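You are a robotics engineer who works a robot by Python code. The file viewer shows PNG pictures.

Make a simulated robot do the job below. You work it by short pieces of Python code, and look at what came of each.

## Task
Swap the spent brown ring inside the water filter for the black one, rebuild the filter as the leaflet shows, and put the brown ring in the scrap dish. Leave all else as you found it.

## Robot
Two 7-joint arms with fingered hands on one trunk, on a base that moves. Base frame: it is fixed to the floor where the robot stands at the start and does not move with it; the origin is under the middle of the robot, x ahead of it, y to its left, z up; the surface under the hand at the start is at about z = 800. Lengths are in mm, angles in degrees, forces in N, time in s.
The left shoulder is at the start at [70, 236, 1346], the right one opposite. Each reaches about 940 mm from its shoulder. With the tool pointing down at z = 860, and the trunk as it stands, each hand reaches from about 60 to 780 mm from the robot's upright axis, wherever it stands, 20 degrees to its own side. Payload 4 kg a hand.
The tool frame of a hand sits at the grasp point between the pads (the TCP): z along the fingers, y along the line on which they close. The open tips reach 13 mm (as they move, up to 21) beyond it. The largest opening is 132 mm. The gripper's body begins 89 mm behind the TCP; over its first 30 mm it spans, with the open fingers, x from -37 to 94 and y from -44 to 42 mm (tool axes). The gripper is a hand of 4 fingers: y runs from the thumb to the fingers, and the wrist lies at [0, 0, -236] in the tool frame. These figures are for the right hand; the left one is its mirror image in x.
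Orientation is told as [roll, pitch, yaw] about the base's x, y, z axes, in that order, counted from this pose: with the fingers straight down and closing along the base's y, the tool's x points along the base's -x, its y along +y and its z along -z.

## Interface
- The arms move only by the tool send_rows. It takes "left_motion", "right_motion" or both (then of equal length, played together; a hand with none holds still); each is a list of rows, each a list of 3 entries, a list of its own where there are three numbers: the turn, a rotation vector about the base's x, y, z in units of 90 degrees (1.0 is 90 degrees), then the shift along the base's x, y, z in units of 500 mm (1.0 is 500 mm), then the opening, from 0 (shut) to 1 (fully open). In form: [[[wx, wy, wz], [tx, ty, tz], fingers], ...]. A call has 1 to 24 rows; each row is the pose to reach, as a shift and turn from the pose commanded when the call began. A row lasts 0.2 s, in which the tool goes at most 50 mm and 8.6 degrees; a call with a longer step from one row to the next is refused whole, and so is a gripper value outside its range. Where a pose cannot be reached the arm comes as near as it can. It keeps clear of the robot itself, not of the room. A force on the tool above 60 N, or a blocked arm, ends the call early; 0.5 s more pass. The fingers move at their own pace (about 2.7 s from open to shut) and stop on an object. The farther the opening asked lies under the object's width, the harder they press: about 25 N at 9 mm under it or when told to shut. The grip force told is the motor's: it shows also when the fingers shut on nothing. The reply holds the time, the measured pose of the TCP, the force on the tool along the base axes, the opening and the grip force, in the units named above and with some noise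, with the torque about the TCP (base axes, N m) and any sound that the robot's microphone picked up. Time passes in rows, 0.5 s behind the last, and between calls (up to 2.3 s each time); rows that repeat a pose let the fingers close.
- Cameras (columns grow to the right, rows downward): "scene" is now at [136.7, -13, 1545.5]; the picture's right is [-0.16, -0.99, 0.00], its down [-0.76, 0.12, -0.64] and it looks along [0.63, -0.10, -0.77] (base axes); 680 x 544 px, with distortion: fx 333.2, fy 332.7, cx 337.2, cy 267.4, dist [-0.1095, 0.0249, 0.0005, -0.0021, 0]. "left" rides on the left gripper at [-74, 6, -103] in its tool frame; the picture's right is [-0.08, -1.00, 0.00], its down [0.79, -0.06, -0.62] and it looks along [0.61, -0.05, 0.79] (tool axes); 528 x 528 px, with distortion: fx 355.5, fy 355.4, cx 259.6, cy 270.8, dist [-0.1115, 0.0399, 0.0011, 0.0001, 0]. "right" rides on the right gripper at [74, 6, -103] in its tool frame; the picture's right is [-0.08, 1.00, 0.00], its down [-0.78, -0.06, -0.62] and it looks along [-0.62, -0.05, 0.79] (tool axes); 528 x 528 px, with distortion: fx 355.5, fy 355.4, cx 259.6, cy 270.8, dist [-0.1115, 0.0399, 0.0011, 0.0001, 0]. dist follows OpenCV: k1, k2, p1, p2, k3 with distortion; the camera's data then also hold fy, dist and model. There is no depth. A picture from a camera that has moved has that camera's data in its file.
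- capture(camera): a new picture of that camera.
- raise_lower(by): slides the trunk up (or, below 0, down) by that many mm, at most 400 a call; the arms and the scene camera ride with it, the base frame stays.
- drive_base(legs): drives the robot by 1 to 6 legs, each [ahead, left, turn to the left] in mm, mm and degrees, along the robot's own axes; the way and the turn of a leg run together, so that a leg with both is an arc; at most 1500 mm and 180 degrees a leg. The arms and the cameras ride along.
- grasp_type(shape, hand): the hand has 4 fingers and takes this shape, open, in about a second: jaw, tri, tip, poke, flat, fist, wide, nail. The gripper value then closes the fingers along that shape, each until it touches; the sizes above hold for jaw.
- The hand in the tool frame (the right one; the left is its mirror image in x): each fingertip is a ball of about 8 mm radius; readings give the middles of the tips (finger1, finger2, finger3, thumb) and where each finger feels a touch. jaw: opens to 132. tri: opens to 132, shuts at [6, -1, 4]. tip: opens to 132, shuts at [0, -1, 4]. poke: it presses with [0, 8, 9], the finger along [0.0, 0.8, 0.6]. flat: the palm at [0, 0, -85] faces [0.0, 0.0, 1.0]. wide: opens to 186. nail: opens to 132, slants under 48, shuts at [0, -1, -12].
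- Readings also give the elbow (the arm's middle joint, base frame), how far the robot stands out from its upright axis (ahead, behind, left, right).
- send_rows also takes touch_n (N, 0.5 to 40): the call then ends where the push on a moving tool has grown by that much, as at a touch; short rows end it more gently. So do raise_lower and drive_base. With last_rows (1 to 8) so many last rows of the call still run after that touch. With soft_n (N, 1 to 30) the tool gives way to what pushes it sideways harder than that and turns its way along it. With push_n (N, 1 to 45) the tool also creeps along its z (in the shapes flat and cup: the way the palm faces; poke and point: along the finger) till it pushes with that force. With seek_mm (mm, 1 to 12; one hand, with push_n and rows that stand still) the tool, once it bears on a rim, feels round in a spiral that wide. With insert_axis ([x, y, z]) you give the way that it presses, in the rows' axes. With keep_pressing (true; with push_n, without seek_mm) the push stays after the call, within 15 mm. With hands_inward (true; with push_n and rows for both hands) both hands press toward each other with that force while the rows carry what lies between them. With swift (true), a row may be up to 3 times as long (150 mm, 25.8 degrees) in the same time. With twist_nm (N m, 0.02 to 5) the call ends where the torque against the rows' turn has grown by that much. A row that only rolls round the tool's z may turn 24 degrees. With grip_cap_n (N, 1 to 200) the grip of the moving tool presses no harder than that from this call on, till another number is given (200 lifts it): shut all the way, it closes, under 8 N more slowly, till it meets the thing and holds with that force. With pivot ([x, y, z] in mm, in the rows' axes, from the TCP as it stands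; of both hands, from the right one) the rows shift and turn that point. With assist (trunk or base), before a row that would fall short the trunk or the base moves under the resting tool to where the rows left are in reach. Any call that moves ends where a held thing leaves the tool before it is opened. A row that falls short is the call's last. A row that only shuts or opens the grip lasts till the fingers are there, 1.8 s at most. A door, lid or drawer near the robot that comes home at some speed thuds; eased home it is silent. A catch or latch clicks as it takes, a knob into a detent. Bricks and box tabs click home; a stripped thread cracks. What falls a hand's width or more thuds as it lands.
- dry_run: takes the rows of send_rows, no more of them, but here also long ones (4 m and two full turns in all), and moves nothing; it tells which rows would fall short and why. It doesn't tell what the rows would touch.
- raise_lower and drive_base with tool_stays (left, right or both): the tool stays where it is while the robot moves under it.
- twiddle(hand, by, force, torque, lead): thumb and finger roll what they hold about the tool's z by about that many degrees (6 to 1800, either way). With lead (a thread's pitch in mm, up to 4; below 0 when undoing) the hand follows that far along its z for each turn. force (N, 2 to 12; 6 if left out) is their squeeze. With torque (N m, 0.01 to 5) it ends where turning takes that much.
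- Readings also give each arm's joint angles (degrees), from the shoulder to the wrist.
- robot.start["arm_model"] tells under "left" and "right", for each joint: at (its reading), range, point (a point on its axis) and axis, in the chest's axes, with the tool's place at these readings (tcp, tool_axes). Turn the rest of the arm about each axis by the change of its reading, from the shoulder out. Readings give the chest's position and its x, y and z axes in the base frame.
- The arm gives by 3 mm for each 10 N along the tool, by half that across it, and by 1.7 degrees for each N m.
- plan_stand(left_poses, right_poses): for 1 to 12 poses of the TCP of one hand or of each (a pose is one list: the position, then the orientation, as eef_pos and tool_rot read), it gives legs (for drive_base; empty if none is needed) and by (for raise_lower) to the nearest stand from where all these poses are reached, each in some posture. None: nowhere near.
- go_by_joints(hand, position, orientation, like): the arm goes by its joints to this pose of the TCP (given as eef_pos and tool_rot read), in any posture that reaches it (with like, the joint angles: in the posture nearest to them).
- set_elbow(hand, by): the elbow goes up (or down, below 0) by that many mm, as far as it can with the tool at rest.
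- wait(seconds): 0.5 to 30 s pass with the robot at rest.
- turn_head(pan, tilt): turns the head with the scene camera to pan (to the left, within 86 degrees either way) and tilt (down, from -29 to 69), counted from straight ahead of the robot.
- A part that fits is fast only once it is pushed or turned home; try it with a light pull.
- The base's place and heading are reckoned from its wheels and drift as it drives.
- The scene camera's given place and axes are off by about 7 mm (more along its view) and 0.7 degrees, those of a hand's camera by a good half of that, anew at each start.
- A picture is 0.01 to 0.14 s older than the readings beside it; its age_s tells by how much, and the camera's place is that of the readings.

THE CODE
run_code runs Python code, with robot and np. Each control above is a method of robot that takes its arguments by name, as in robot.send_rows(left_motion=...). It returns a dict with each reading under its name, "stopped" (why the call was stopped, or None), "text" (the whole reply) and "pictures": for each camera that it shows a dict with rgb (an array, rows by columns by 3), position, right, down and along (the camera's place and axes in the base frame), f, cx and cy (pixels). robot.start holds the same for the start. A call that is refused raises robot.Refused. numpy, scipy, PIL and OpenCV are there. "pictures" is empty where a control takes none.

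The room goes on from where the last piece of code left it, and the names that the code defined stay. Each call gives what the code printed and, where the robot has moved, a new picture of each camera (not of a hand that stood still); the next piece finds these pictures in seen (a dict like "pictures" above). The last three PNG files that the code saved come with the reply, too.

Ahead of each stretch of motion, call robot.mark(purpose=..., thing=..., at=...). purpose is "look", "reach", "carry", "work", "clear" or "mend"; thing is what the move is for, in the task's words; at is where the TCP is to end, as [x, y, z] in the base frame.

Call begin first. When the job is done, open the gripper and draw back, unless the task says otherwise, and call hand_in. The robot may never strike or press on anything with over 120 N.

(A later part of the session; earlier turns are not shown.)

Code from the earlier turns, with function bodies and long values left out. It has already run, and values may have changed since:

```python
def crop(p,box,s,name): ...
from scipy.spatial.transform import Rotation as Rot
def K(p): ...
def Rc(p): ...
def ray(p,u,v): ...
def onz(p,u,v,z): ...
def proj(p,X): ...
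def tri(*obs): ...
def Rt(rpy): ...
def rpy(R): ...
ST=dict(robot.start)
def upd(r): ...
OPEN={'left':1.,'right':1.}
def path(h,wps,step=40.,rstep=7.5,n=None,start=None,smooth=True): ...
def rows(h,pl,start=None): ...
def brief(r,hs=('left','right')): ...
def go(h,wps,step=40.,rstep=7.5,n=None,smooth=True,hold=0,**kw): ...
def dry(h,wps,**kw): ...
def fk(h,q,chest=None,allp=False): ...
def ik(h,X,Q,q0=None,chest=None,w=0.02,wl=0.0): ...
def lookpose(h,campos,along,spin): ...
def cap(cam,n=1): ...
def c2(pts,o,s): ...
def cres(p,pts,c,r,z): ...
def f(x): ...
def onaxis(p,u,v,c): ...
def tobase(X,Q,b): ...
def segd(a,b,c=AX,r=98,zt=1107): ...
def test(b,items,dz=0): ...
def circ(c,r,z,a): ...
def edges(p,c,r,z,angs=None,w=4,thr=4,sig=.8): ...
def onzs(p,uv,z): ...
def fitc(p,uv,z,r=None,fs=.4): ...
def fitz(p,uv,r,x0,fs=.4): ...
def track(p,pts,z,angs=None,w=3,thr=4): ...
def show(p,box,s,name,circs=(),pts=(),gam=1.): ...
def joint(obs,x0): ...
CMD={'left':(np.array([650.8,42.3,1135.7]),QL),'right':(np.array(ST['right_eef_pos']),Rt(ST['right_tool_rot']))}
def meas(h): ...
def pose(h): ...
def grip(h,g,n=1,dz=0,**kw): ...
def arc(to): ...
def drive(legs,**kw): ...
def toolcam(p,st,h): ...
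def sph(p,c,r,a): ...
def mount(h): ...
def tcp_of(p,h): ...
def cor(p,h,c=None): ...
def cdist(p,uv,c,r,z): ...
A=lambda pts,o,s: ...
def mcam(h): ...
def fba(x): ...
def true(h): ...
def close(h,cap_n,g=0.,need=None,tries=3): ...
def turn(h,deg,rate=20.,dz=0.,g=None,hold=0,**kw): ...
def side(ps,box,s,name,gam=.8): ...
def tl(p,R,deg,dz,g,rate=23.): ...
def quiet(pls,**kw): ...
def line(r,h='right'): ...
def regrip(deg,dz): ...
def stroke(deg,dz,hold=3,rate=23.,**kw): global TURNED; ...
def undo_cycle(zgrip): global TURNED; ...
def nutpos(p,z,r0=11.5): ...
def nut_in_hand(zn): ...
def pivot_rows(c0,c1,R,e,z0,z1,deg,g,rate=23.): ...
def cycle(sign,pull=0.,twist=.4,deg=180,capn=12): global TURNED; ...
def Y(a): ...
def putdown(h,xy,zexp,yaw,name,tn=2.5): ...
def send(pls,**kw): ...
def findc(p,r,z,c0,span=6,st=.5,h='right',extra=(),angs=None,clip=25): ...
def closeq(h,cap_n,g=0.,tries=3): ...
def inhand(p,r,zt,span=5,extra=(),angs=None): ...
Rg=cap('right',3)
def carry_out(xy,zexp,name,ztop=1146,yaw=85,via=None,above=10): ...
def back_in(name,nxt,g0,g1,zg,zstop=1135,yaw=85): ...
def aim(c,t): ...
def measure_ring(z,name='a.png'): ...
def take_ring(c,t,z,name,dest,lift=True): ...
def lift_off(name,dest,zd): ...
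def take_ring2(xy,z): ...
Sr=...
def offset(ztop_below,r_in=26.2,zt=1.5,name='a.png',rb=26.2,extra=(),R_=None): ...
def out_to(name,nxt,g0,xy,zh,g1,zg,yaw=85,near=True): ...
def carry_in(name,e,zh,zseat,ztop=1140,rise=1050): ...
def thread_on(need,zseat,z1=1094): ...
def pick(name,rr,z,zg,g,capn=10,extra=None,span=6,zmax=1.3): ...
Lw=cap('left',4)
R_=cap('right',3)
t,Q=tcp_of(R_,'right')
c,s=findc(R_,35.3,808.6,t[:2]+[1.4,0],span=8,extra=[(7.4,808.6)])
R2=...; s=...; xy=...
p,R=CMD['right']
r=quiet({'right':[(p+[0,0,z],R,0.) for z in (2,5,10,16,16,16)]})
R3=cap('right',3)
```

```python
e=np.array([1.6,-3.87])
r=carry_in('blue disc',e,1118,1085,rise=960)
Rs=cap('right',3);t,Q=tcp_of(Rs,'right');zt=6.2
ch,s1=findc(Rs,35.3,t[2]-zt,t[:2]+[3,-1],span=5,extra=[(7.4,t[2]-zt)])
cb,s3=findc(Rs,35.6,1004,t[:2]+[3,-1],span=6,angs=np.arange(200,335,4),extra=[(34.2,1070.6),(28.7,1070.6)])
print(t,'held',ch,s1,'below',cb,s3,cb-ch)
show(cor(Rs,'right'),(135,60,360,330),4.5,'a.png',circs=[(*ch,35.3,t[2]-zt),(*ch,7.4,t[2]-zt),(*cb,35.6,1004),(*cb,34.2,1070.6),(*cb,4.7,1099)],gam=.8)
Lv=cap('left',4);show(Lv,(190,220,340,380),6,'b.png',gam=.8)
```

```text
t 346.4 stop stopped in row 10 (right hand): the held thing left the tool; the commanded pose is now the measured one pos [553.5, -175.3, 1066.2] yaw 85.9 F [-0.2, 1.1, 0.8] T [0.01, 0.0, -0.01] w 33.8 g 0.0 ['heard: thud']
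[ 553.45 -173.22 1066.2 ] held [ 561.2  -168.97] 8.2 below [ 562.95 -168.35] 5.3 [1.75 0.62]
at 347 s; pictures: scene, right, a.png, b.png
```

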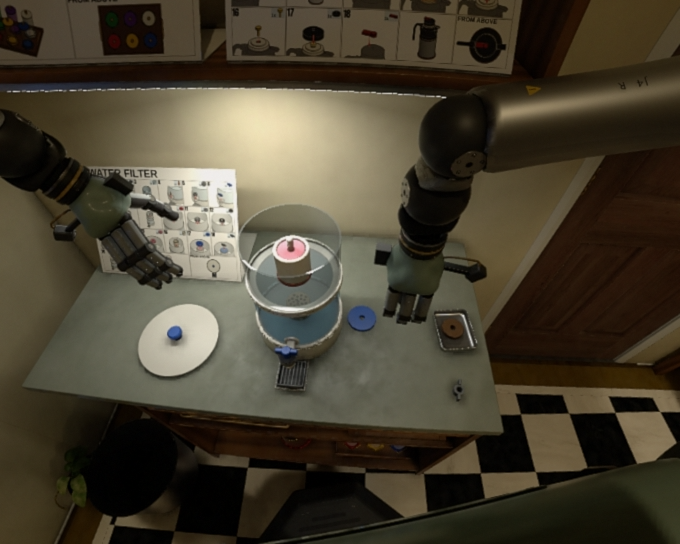

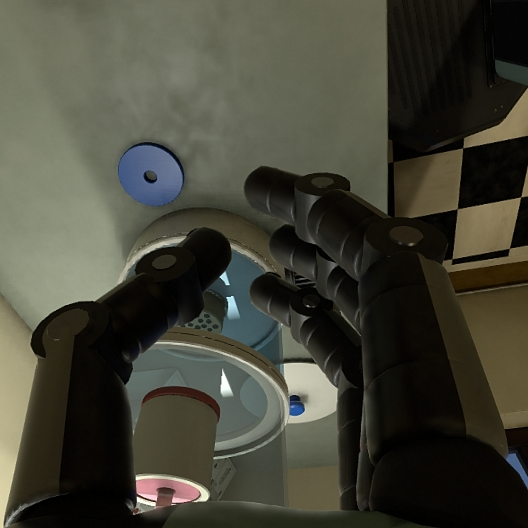

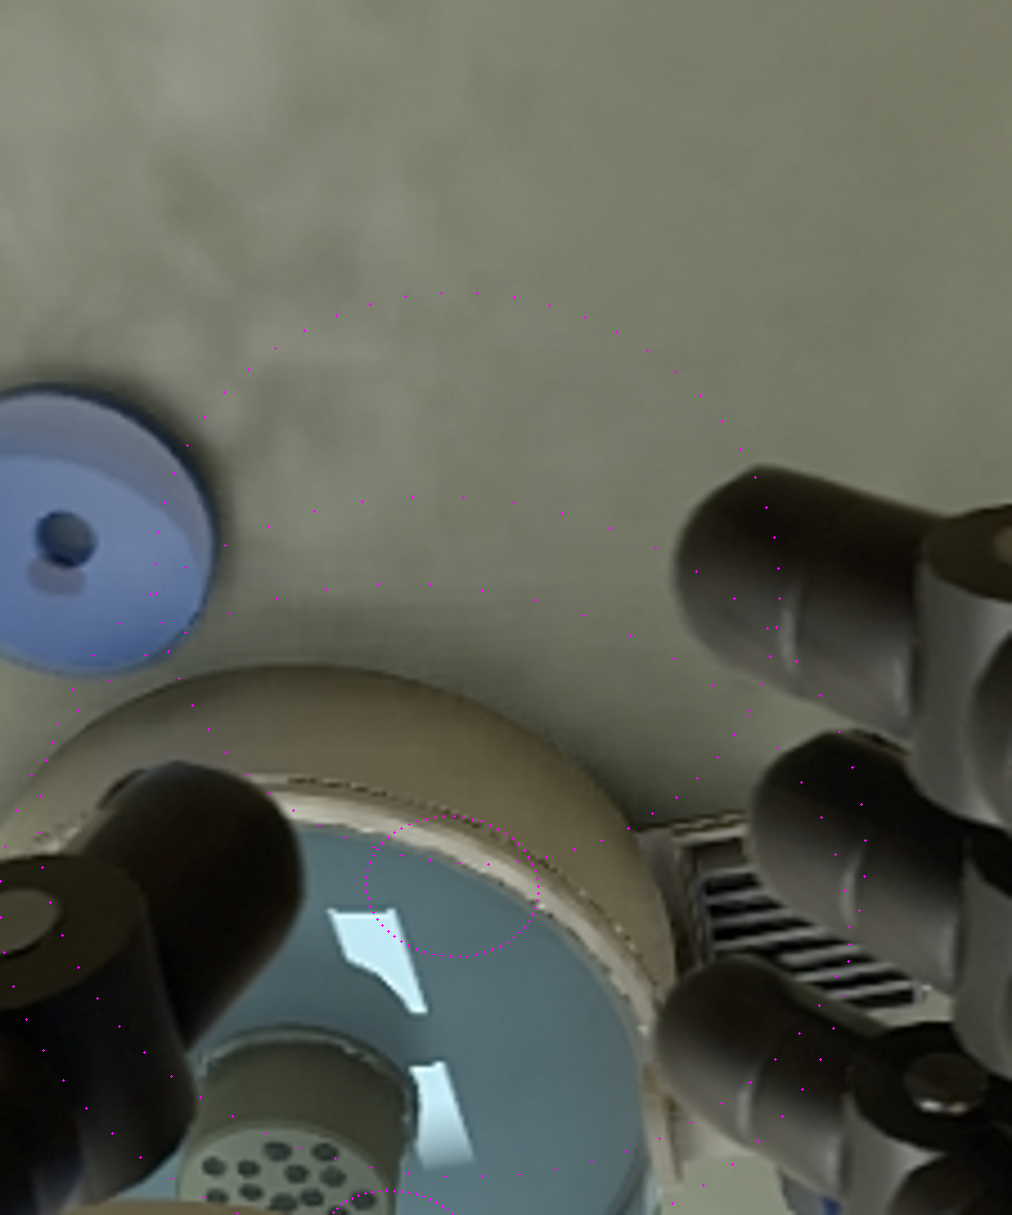

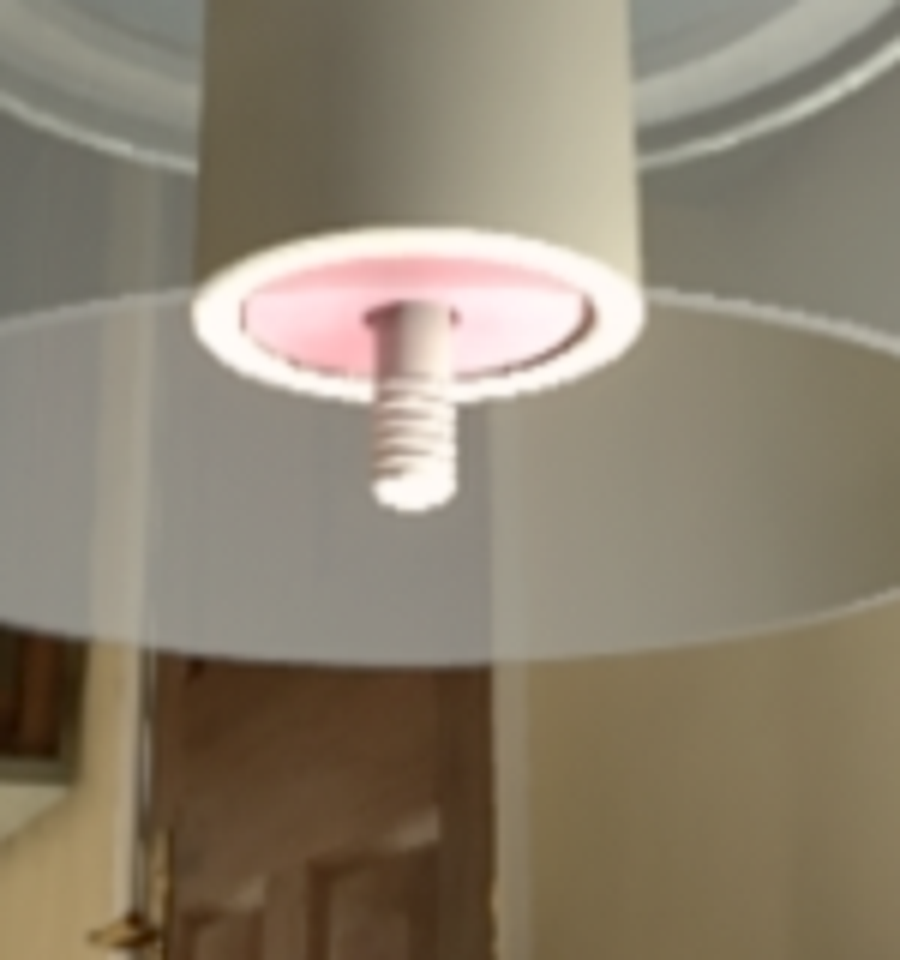

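```python
Rx=cap('right',3);px=cor(Rx,'right')
ud,xd,e=track(px,[(118,172),(183,177),(149,144),(154,206)],808.8,w=2);print(xd,e,np.linalg.norm(xd[:2]-[657,37]))
Sx=cap('scene',4);print(onz(Sx,361.7,317.7,808.8))
side([Sr,Sx],(230,200,500,420),3,'a.png',gam=.7)
show(px,(90,110,220,240),7,'b.png',circs=[(*xd,808.8)],gam=.7)
print(OPEN,CMD['right'][0],rpy(CMD['right'][1]))
```

```text
[ 681.9  -113.41   35.25] 0.16 152.45774040657443
[ 678.84 -114.87  808.8 ]
{'left': 0.9, 'right': 0.0} [ 552.92 -173.32 1065.19] [ 0.  0. 85.]
at 347 s; pictures: a.png, b.png
```

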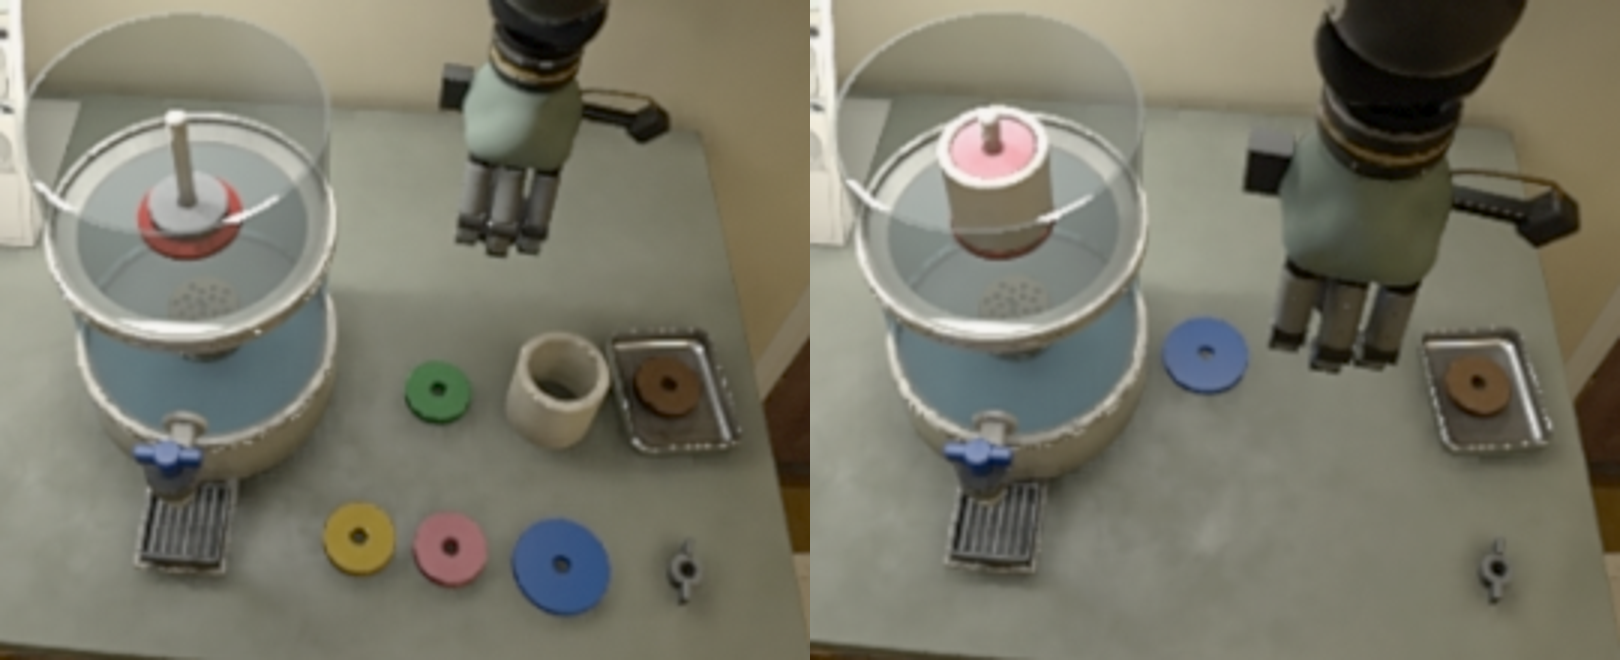

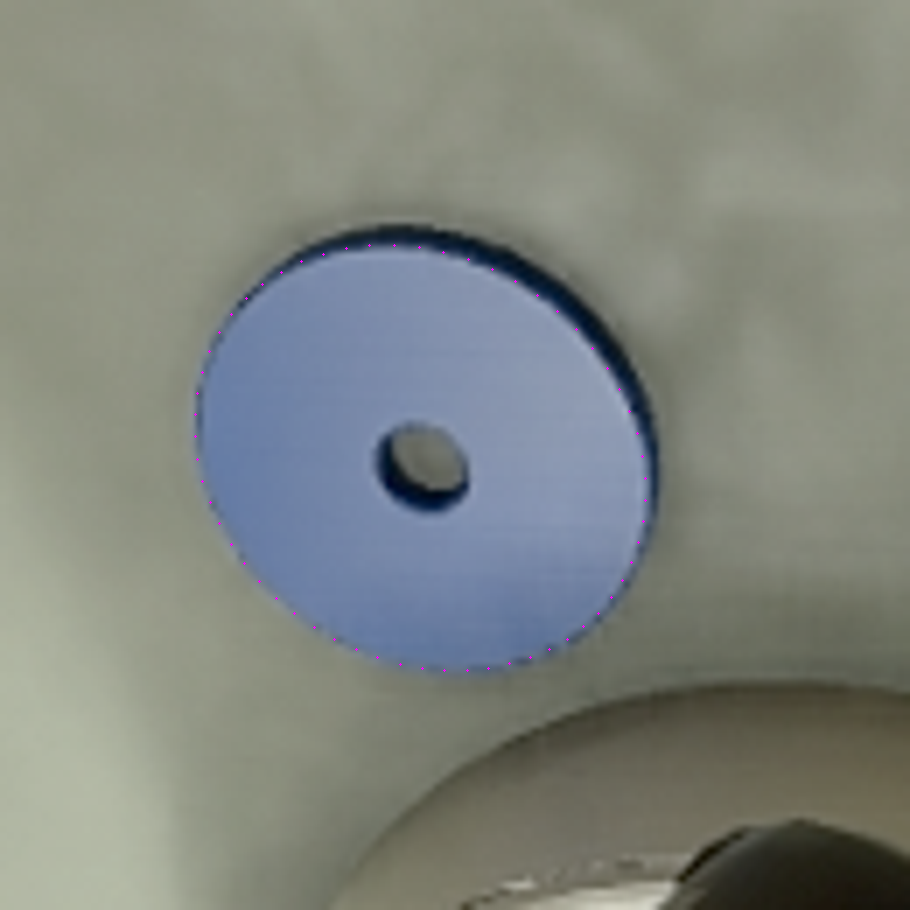

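```python
CMD['right']=(np.array([553.2,-174.5,1066.]),Y(85.9));OPEN['right']=.256
robot.mark(purpose='mend',thing='blue disc: slide it clear of the filter',at=[534,-299,823])
T0=np.array([693.7,-134.6])
wp=[([640,-175,985],Y(94),.1),([*(T0+[0,-10]),890],Y(99),.03),([*T0,834],None,.03)]
r=quiet({'right':path('right',wp,step=35)});line(r)
Ry=cap('right',3);Ly=cap('left',3);Sy=cap('scene',3)
py=cor(Ry,'right');c,s=findc(Ry,35.3,808.8,xd[:2],span=5);print(c,s)
show(py,(130,160,390,400),4.5,'a.png',circs=[(*c,35.3,808.8)],gam=.55)
```

```text
t 349.9 stop None pos [695.5, -132.4, 834.9] yaw 98.6 F [0.3, -0.3, -0.5] T [0.04, -0.01, -0.01] w 4.6 g 0.1 []
[ 683.52 -112.29] 7.4
at 350 s; pictures: scene, right, a.png
```

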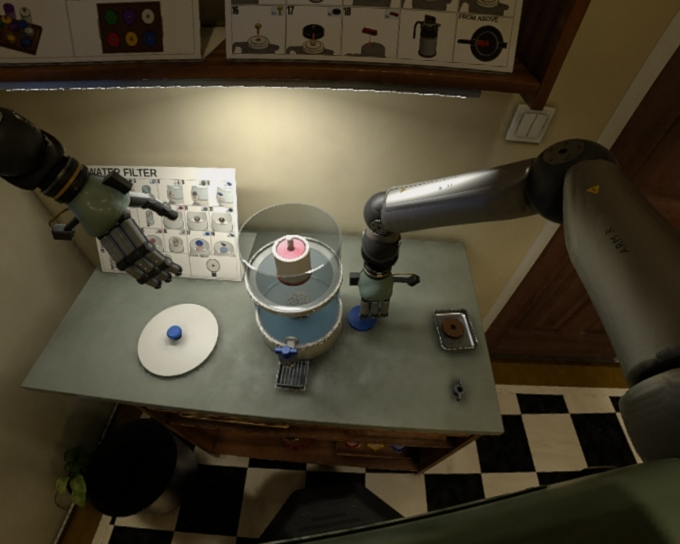

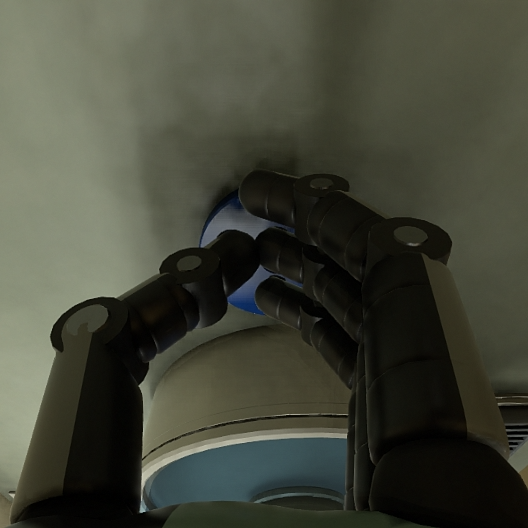

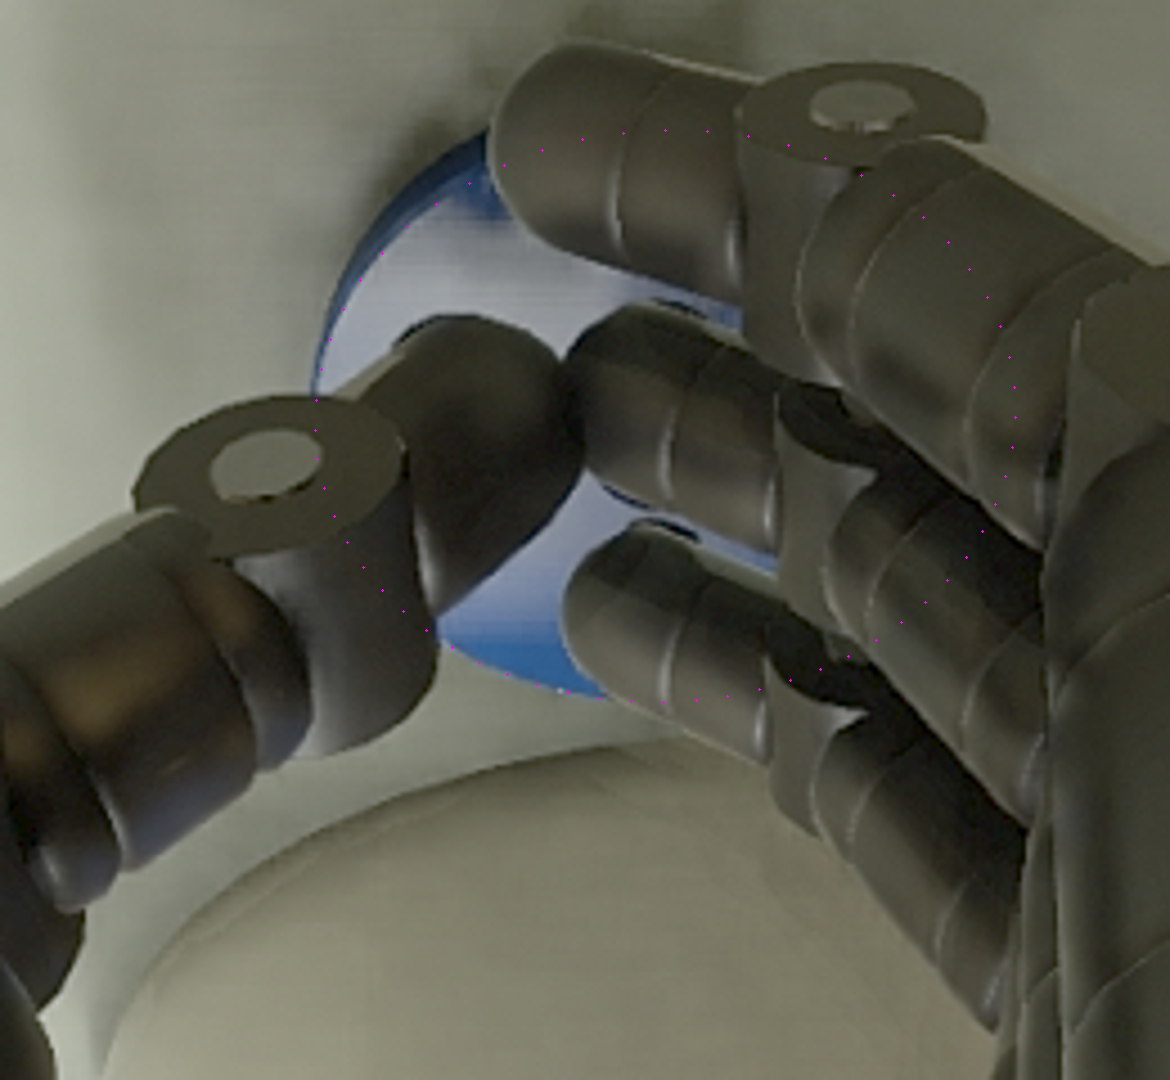

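```python
p,R=CMD['right']
r=quiet({'right':path('right',[([p[0],p[1],816],None)],step=3,smooth=False)},touch_n=2.5);line(r);print(r.get('right_touch'))
if r['stopped']:
    p,R=CMD['right']
    pl=[(p,R,.03)]*2+path('right',[(p+[-35,-60,0],None)],step=14)
    r=quiet({'right':pl},push_n=3.5);line(r);print(r.get('right_touch'))
```

```text
t 351.5 stop stopped in row 6 (right hand): the force on the tool changed by as much as was asked; the commanded pose now lies on the row's line, as far along as the tool got pos [696.3, -133.6, 822.8] yaw 99.1 F [0.2, 0.7, 1.8] T [-0.01, -0.02, 0.04] w 4.2 g 0.1 []
[None, [-4.6, 7.4, 13.8], None, [-2.8, -13.0, 14.1]]
t 353.7 stop None pos [660.8, -192.8, 823.7] yaw 99.1 F [-0.6, 0.2, 4.4] T [0.02, -0.06, 0.01] w 3.9 g 0.0 []
[None, [-1.4, 8.3, 15.0], [-24.6, 8.7, 14.7], [-3.8, -13.0, 14.8]]
at 354 s; pictures: scene, right
```

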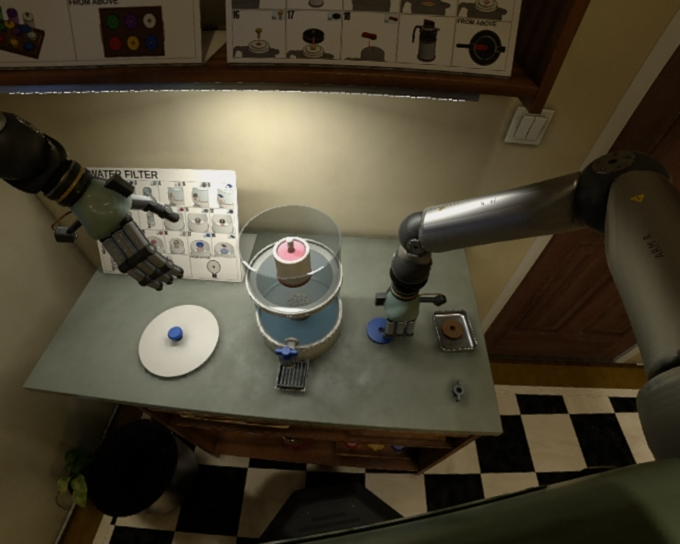

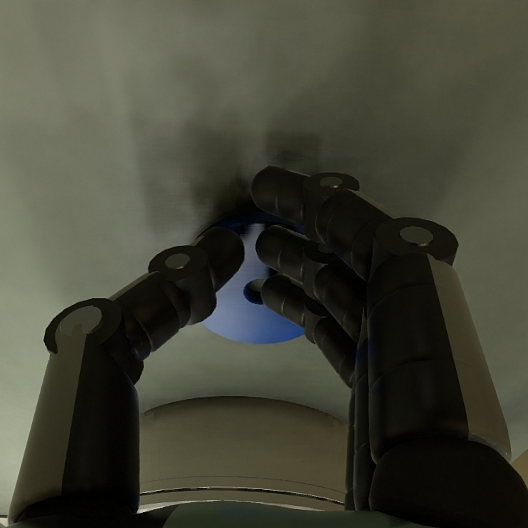

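```python
p,R=CMD['right'];CMD['right']=(p,Y(99.1))
pl=[(p,Y(99.1),.03)]+path('right',[([536,-296,p[2]],None)],step=17)
r=quiet({'right':pl},push_n=6);line(r);print(r.get('right_touch'))
Rz=cap('right',2)
p,R=CMD['right'];CMD['right']=(p,Y(99.1))
wp=[(p+[0,0,10],None,.03),(p+[-4,18,28],Y(92),.68),(p+[-6,28,24],Y(86),.68)]
pl=path('right',wp,step=12);pl+=[pl[-1]]*2
r=quiet({'right':pl});line(r)
R_=cap('right',3);t,Q=tcp_of(R_,'right');c,s=findc(R_,35.3,808.8,t[:2],span=18,st=1,extra=[(7.4,808.8)]);print(c,s,t)
show(cor(R_,'right'),(110,40,410,320),4,'a.png',circs=[(*c,35.3,808.8),(*c,7.4,808.8)],gam=.6)
```

```text
t 356.7 stop None pos [538.1, -296.3, 823.1] yaw 99.1 F [1.1, 1.4, 7.9] T [0.07, -0.08, -0.01] w 4.3 g 0.1 []
[None, None, [-24.2, 8.1, 14.1], [-3.2, -13.7, 15.9]]
t 358.9 stop None pos [529.8, -269.5, 845.2] yaw 85.9 F [0.15, 0.1, 0.07] T [0.0, -0.01, 0.01] w 77.8 g 0.1 []
[ 535.58 -265.55] 22.1 [ 531.33 -270.3   844.5 ]
at 359 s; pictures: scene, right, a.png
```

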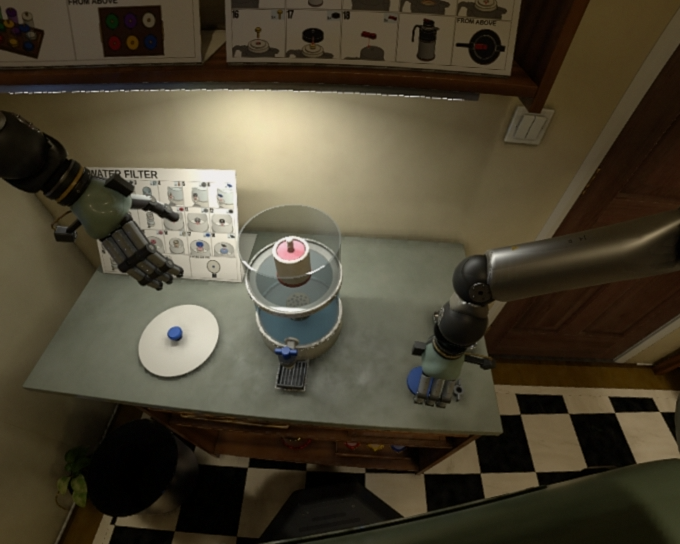

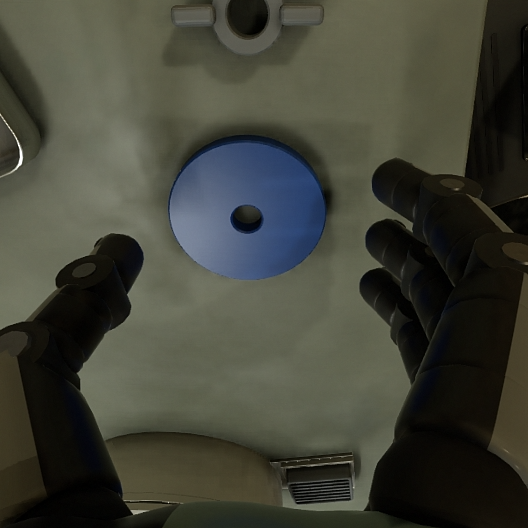

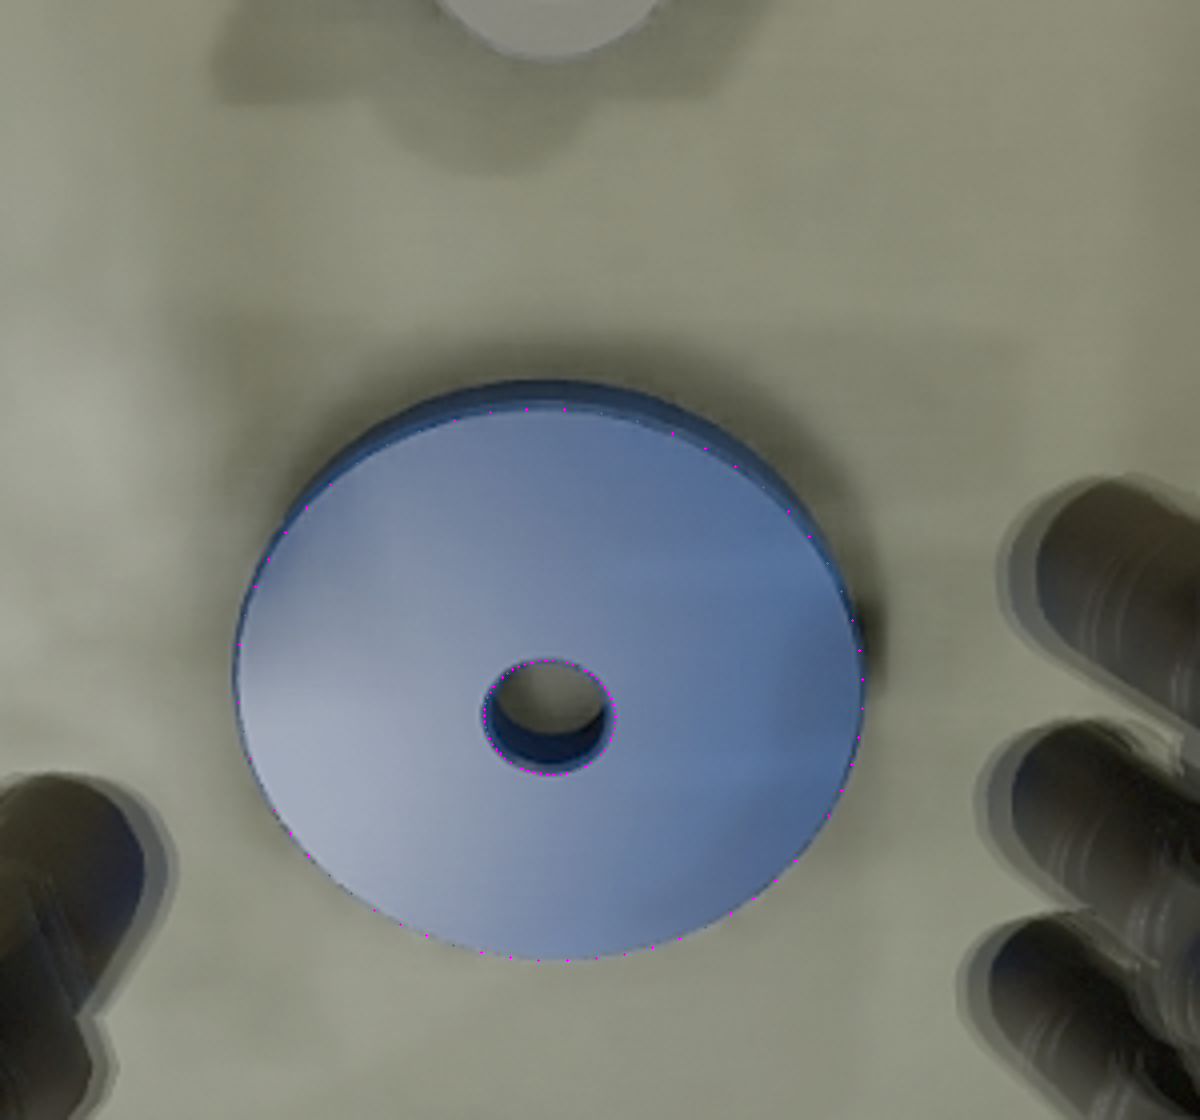

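```python
Rz=cap('right',3);pz=cor(Rz,'right');t,Q=tcp_of(Rz,'right')
w=onzs(pz,[(172,15.5),(324,15.5)],818);NUTP=w.mean(0)[:2];d=w[1]-w[0];NUTW=np.degrees(np.arctan2(d[1],d[0]));print(w,NUTP,NUTW)
c,s=findc(Rz,35.3,808.8,c,span=2,extra=[(7.4,808.8)]);DISC=c.copy()
QR_=Rot.from_euler('y',.9,degrees=True).as_matrix()@Y(86)
robot.mark(purpose='mend',thing='blue disc: grip it again',at=[*c,814])
p,R=CMD['right'];xy=p[:2]+.85*(aim(c,t)-p[:2])
r=quiet({'right':path('right',[([*xy,826],QR_,.63),([*xy,821],QR_,.63)],step=12)});line(r)
r=quiet({'right':path('right',[([*xy,809],None)],step=2.,smooth=False)},touch_n=3);line(r);print(r.get('right_touch'))
p,R=CMD['right']
r=quiet({'right':[(p+[0,0,-.8],R,OPEN['right'])]});line(r);print(r.get('right_touch'))
r=closeq('right',5,tries=5)
R2=cap('right',2);zt=r['right_eef_pos'][2]-808.8;print(inhand(R2,35.3,zt,extra=[(7.4,zt)]),zt)
```

```text
[[ 545.32 -346.74  818.  ]
 [ 498.3  -339.54  818.  ]] [ 521.81 -343.14] 171.30164165478175
t 360.1 stop None pos [531.8, -265.7, 819.4] yaw 85.8 F [0.7, -0.7, 0.5] T [0.02, -0.01, -0.01] w 82.8 g 0.1 []
t 361.4 stop stopped in row 4 (right hand): the force on the tool changed by as much as was asked; the commanded pose now lies on the row's line, as far along as the tool got pos [533.0, -264.4, 814.2] yaw 85.8 F [-0.5, 0.2, 0.3] T [0.01, -0.02, -0.01] w 82.4 g 0.0 []
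None
t 362.2 stop None pos [530.6, -264.2, 813.2] yaw 85.8 F [0.7, 1.0, 1.0] T [-0.01, -0.14, 0.01] w 82.5 g 0.0 []
[None, None, None, [-1.3, -56.4, 12.9]]
t 364.0 stop None pos [530.4, -265.1, 814.6] yaw 85.8 F [-0.23, -0.36, 2.32] T [0.04, 0.08, 0.03] w 61.7 g 4.9 []
[[23.3, 29.7, 5.5], [-0.4, 39.3, 5.1], [-23.3, 31.9, 4.6], [0.3, -46.3, 4.1]] [[21.5, 26.5, 9.9], None, [-24.5, 31.0, 11.6], [-1.3, -41.1, 7.4]]
(array([-1.73, -4.76]), np.float64(20.3)) 5.800000000000068
at 364 s; pictures: scene, right
```

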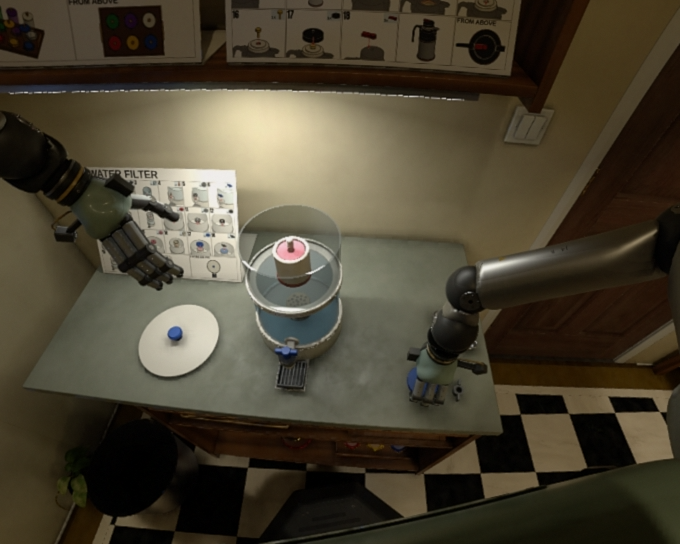

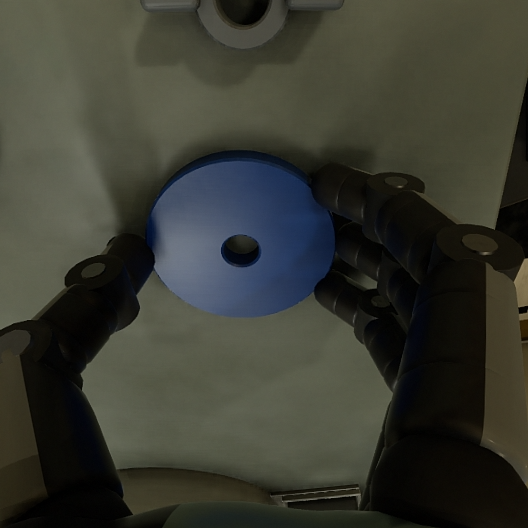

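```python
p,R=CMD['right']
r=quiet({'right':[(p,R,0.)]*3},grip_cap_n=7);line(r);print(r['right_fingertips'],r.get('right_touch'))
R2=cap('right',2);t,Q=tcp_of(R2,'right');c,s=findc(R2,35.3,808.8,DISC,span=3,extra=[(7.4,808.8)]);print(c,t)
sh=NUTP-c;print(sh)
if ST['right_grip_force']>5:
    robot.mark(purpose='mend',thing='blue disc: seat it deeper in the fingers on the wing nut',at=[*(p[:2]+sh),829])
    pl=[(p+[0,0,4],R,0.),(p+[0,0,13],R,0.),(p+[sh[0]*.08,sh[1]*.08,23],R,0.),(p+[sh[0]*.33,sh[1]*.33,25],R,0.),(p+[sh[0]*.65,sh[1]*.65,25],R,0.),(p+[sh[0]*.92,sh[1]*.92,25],R,0.),(p+[*sh,23],R,0.),(p+[*sh,19.5],R,0.)]
    r=quiet({'right':pl});line(r);print(r['right_fingertips'],r.get('right_touch'))
    R3=cap('right',2)
    side([R2,R3],(120,120,370,340),3.2,'a.png',gam=.55)
```

```text
t 364.7 stop None pos [530.7, -265.1, 814.4] yaw 85.8 F [-0.55, 0.11, 2.18] T [-0.01, 0.05, -0.01] w 59.6 g 6.7 []
[[23.3, 29.7, 5.5], [-0.5, 38.8, 5.5], [-23.3, 31.9, 4.6], [0.0, -43.9, 2.6]] [[20.6, 27.8, 9.6], [1.5, 32.4, 5.9], [-19.5, 27.0, 7.2], [-1.6, -38.7, 5.9]]
[ 535.58 -264.3 ] [ 531.56 -265.08  813.3 ]
[-13.77 -78.84]
t 366.8 stop None pos [518.4, -345.2, 832.8] yaw 85.7 F [-0.6, 0.0, 4.3] T [0.01, -0.03, 0.02] w 59.7 g 7.5 []
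[[22.9, 29.5, 5.0], [-0.5, 38.8, 5.5], [-23.3, 31.9, 4.6], [0.1, -45.4, 3.4]] [[20.7, 25.2, 6.6], [0.5, 30.6, 6.7], [-18.4, 26.7, 5.1], [-0.9, -37.2, 5.0]]
at 367 s; pictures: scene, right, a.png
```

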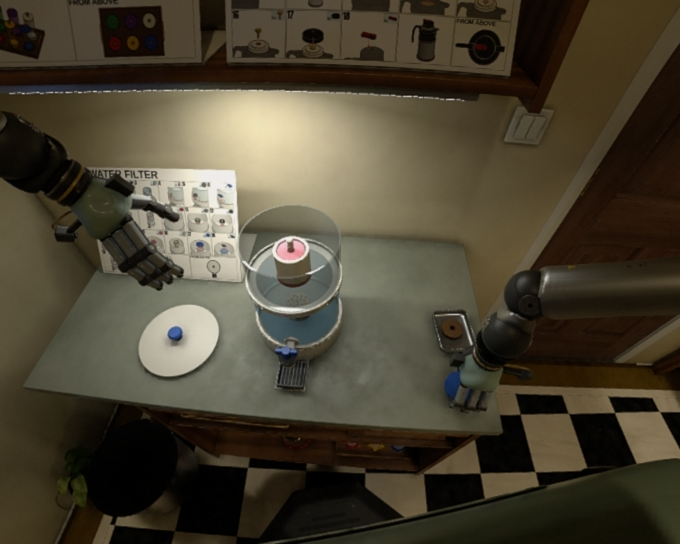

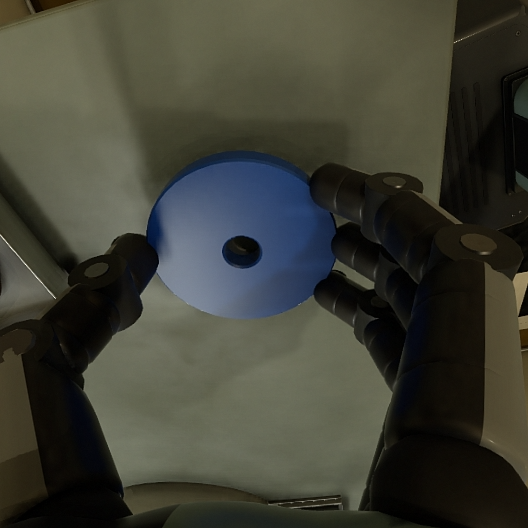

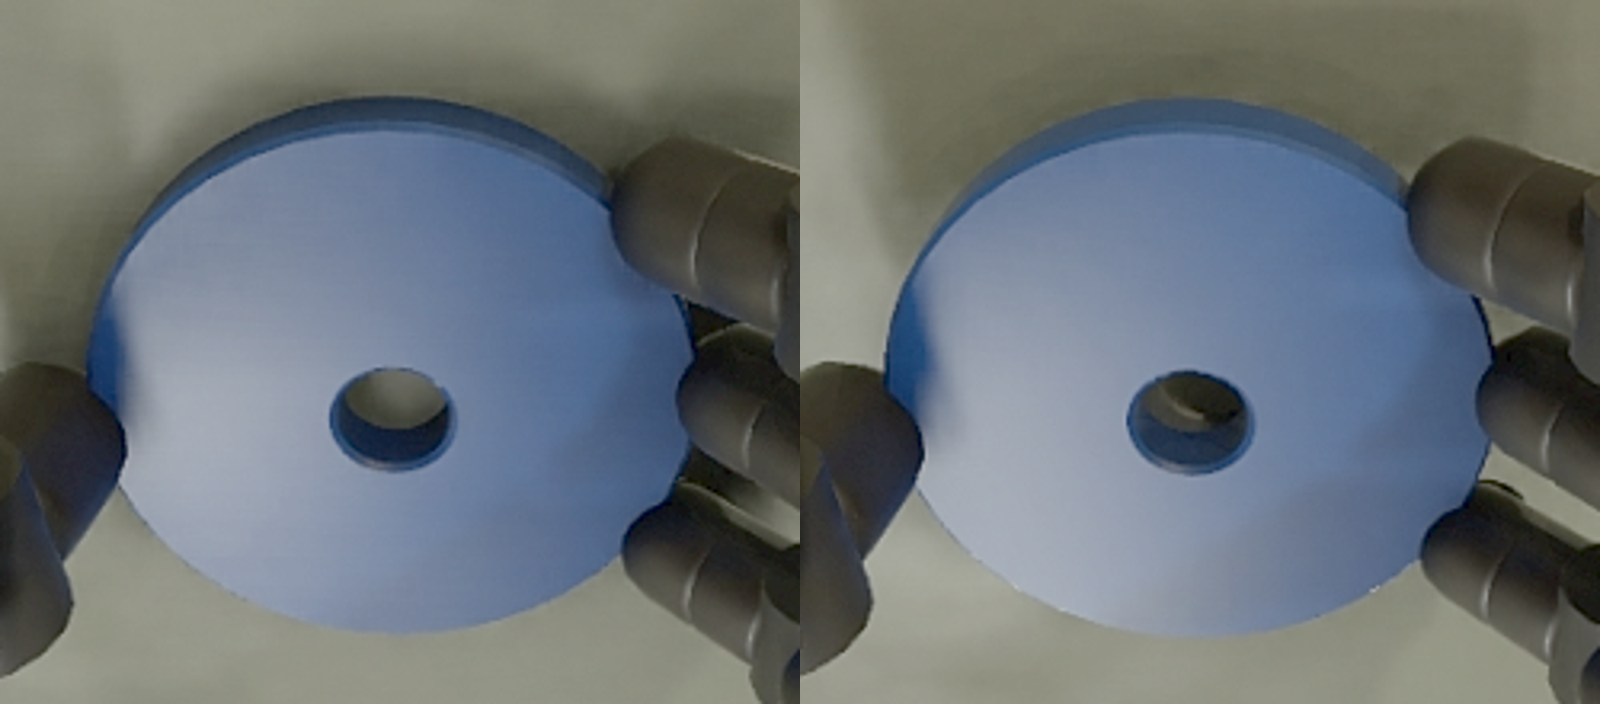

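```python
p,R=CMD['right']
r=quiet({'right':[(p,R,0.)]*2+[(p+[0,0,-z],R,0.) for z in (1,2,3,3.8,3.8,3.8)]},grip_cap_n=2.5);line(r);print(r['right_fingertips'],r.get('right_touch'))
R4=cap('right',2)
side([R3,R4],(120,120,370,340),3.2,'a.png',gam=.55)
```

```text
t 368.4 stop None pos [519.7, -344.8, 829.5] yaw 85.7 F [0.19, 0.09, 3.32] T [0.0, -0.03, 0.0] w 60.1 g 2.7 []
[[23.2, 30.0, 5.3], [-0.5, 38.8, 5.5], [-23.3, 31.9, 4.6], [0.1, -45.4, 3.4]] [[19.8, 24.8, 4.2], [0.6, 30.6, 4.4], [-18.4, 26.6, 5.2], [-0.9, -38.3, 4.1]]
at 368 s; pictures: scene, right, a.png
```

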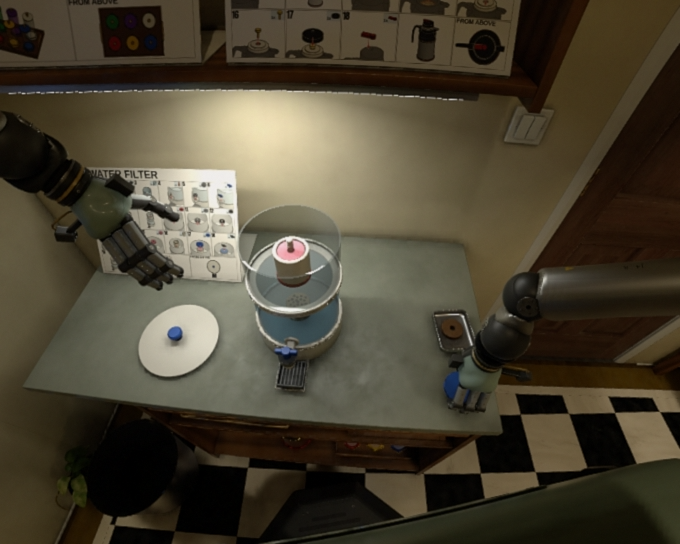

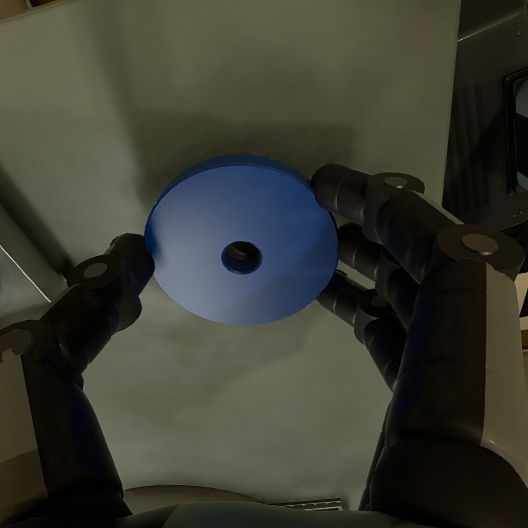

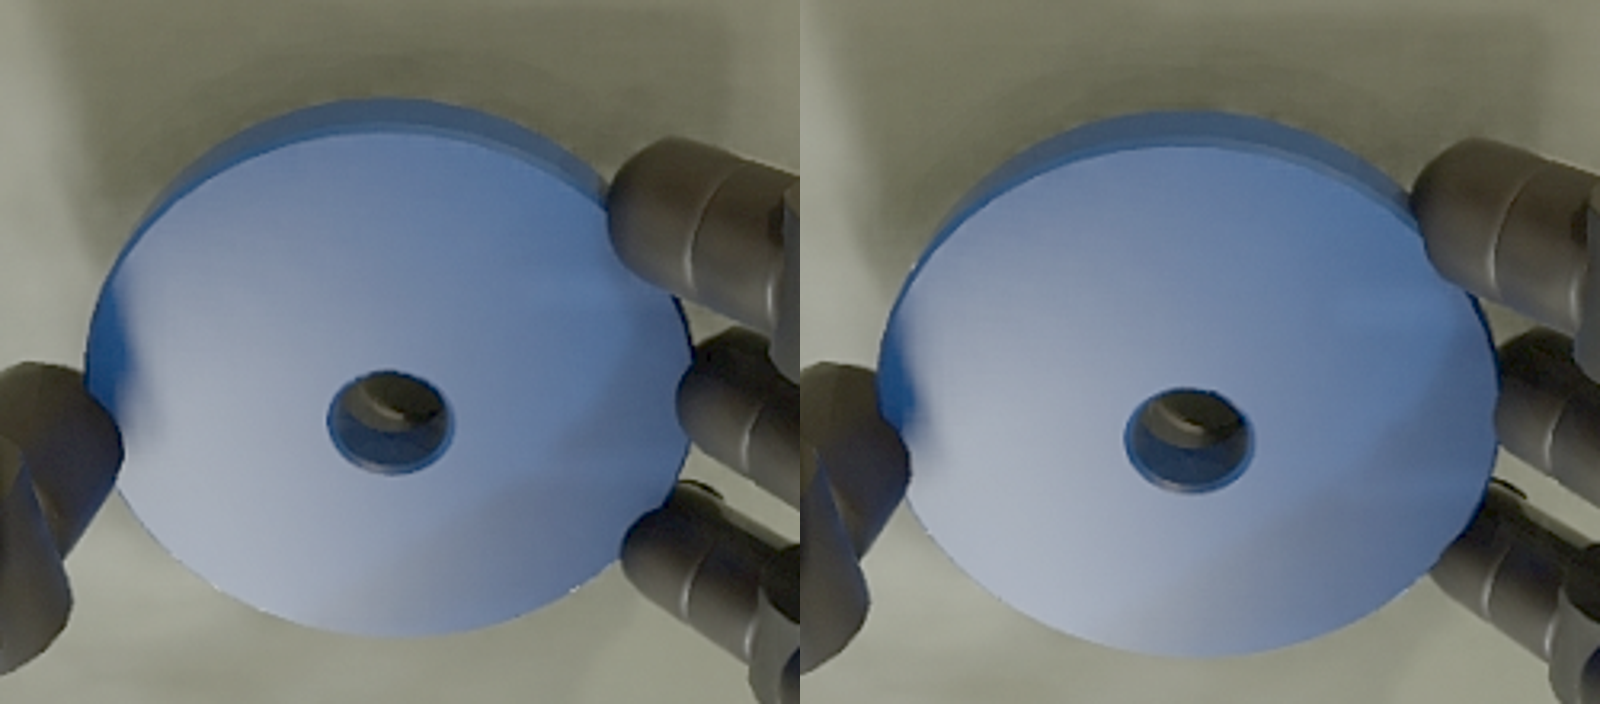

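```python
p,R=CMD['right']
r=quiet({'right':[(p+[0,0,-1.1],R,0.)]*2});line(r)
p,R=CMD['right']
r=quiet({'right':[(p,R,0.)]*3},grip_cap_n=10);line(r)
R5=cap('right',3)
robot.mark(purpose='carry',thing='blue disc',at=[652,36,1080])
r=quiet({'right':[(p+[0,0,z],R,0.) for z in (3,8,14,18,18,18)]});line(r);print(r['right_fingertips'],r.get('right_touch'))
R6=cap('right',3)
def discpose(p):
    q=cor(mcam('right'),'right');q['rgb']=p['rgb']
    # tool frame: z down; fit centre and depth
    uv,x,e=track(q,[(146,236),(243,166),(243,325),(200,175),(290,176),(200,316)],2.,w=2)
    return fitz(q,uv,35.3,[*x[:2],2.])
print(discpose(R5),discpose(R6),discpose(Rg),discpose(R3))
side([R5,R6],(120,120,370,340),3.2,'a.png',gam=.55)
```

```text
t 368.9 stop None pos [519.6, -345.1, 829.2] yaw 85.7 F [-0.4, 0.3, 2.7] T [0.0, -0.02, 0.01] w 60.7 g 2.3 []
t 369.6 stop None pos [519.6, -345.2, 829.1] yaw 85.7 F [0.43, 0.76, 3.18] T [0.0, 0.0, 0.0] w 59.5 g 9.9 []
t 370.9 stop None pos [519.2, -344.8, 845.8] yaw 85.8 F [0.61, 0.29, -0.36] T [-0.04, -0.02, 0.04] w 59.1 g 10.0 []
[[23.3, 29.1, 5.3], [-0.5, 38.8, 5.5], [-22.9, 30.5, 4.8], [0.0, -44.9, 2.2]] [[20.7, 24.1, 5.8], [0.4, 30.4, 4.5], [-18.8, 26.8, 5.1], [-0.1, -36.0, 2.8]]
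(array([-1.18, -4.19, -0.42]), 0.12) (array([-1.04, -4.06, -0.16]), 0.12) (array([ 0.21, -1.31,  0.3 ]), 0.07) (array([-0.28, -4.  ,  1.33]), 0.06)
at 371 s; pictures: scene, right, a.png
```

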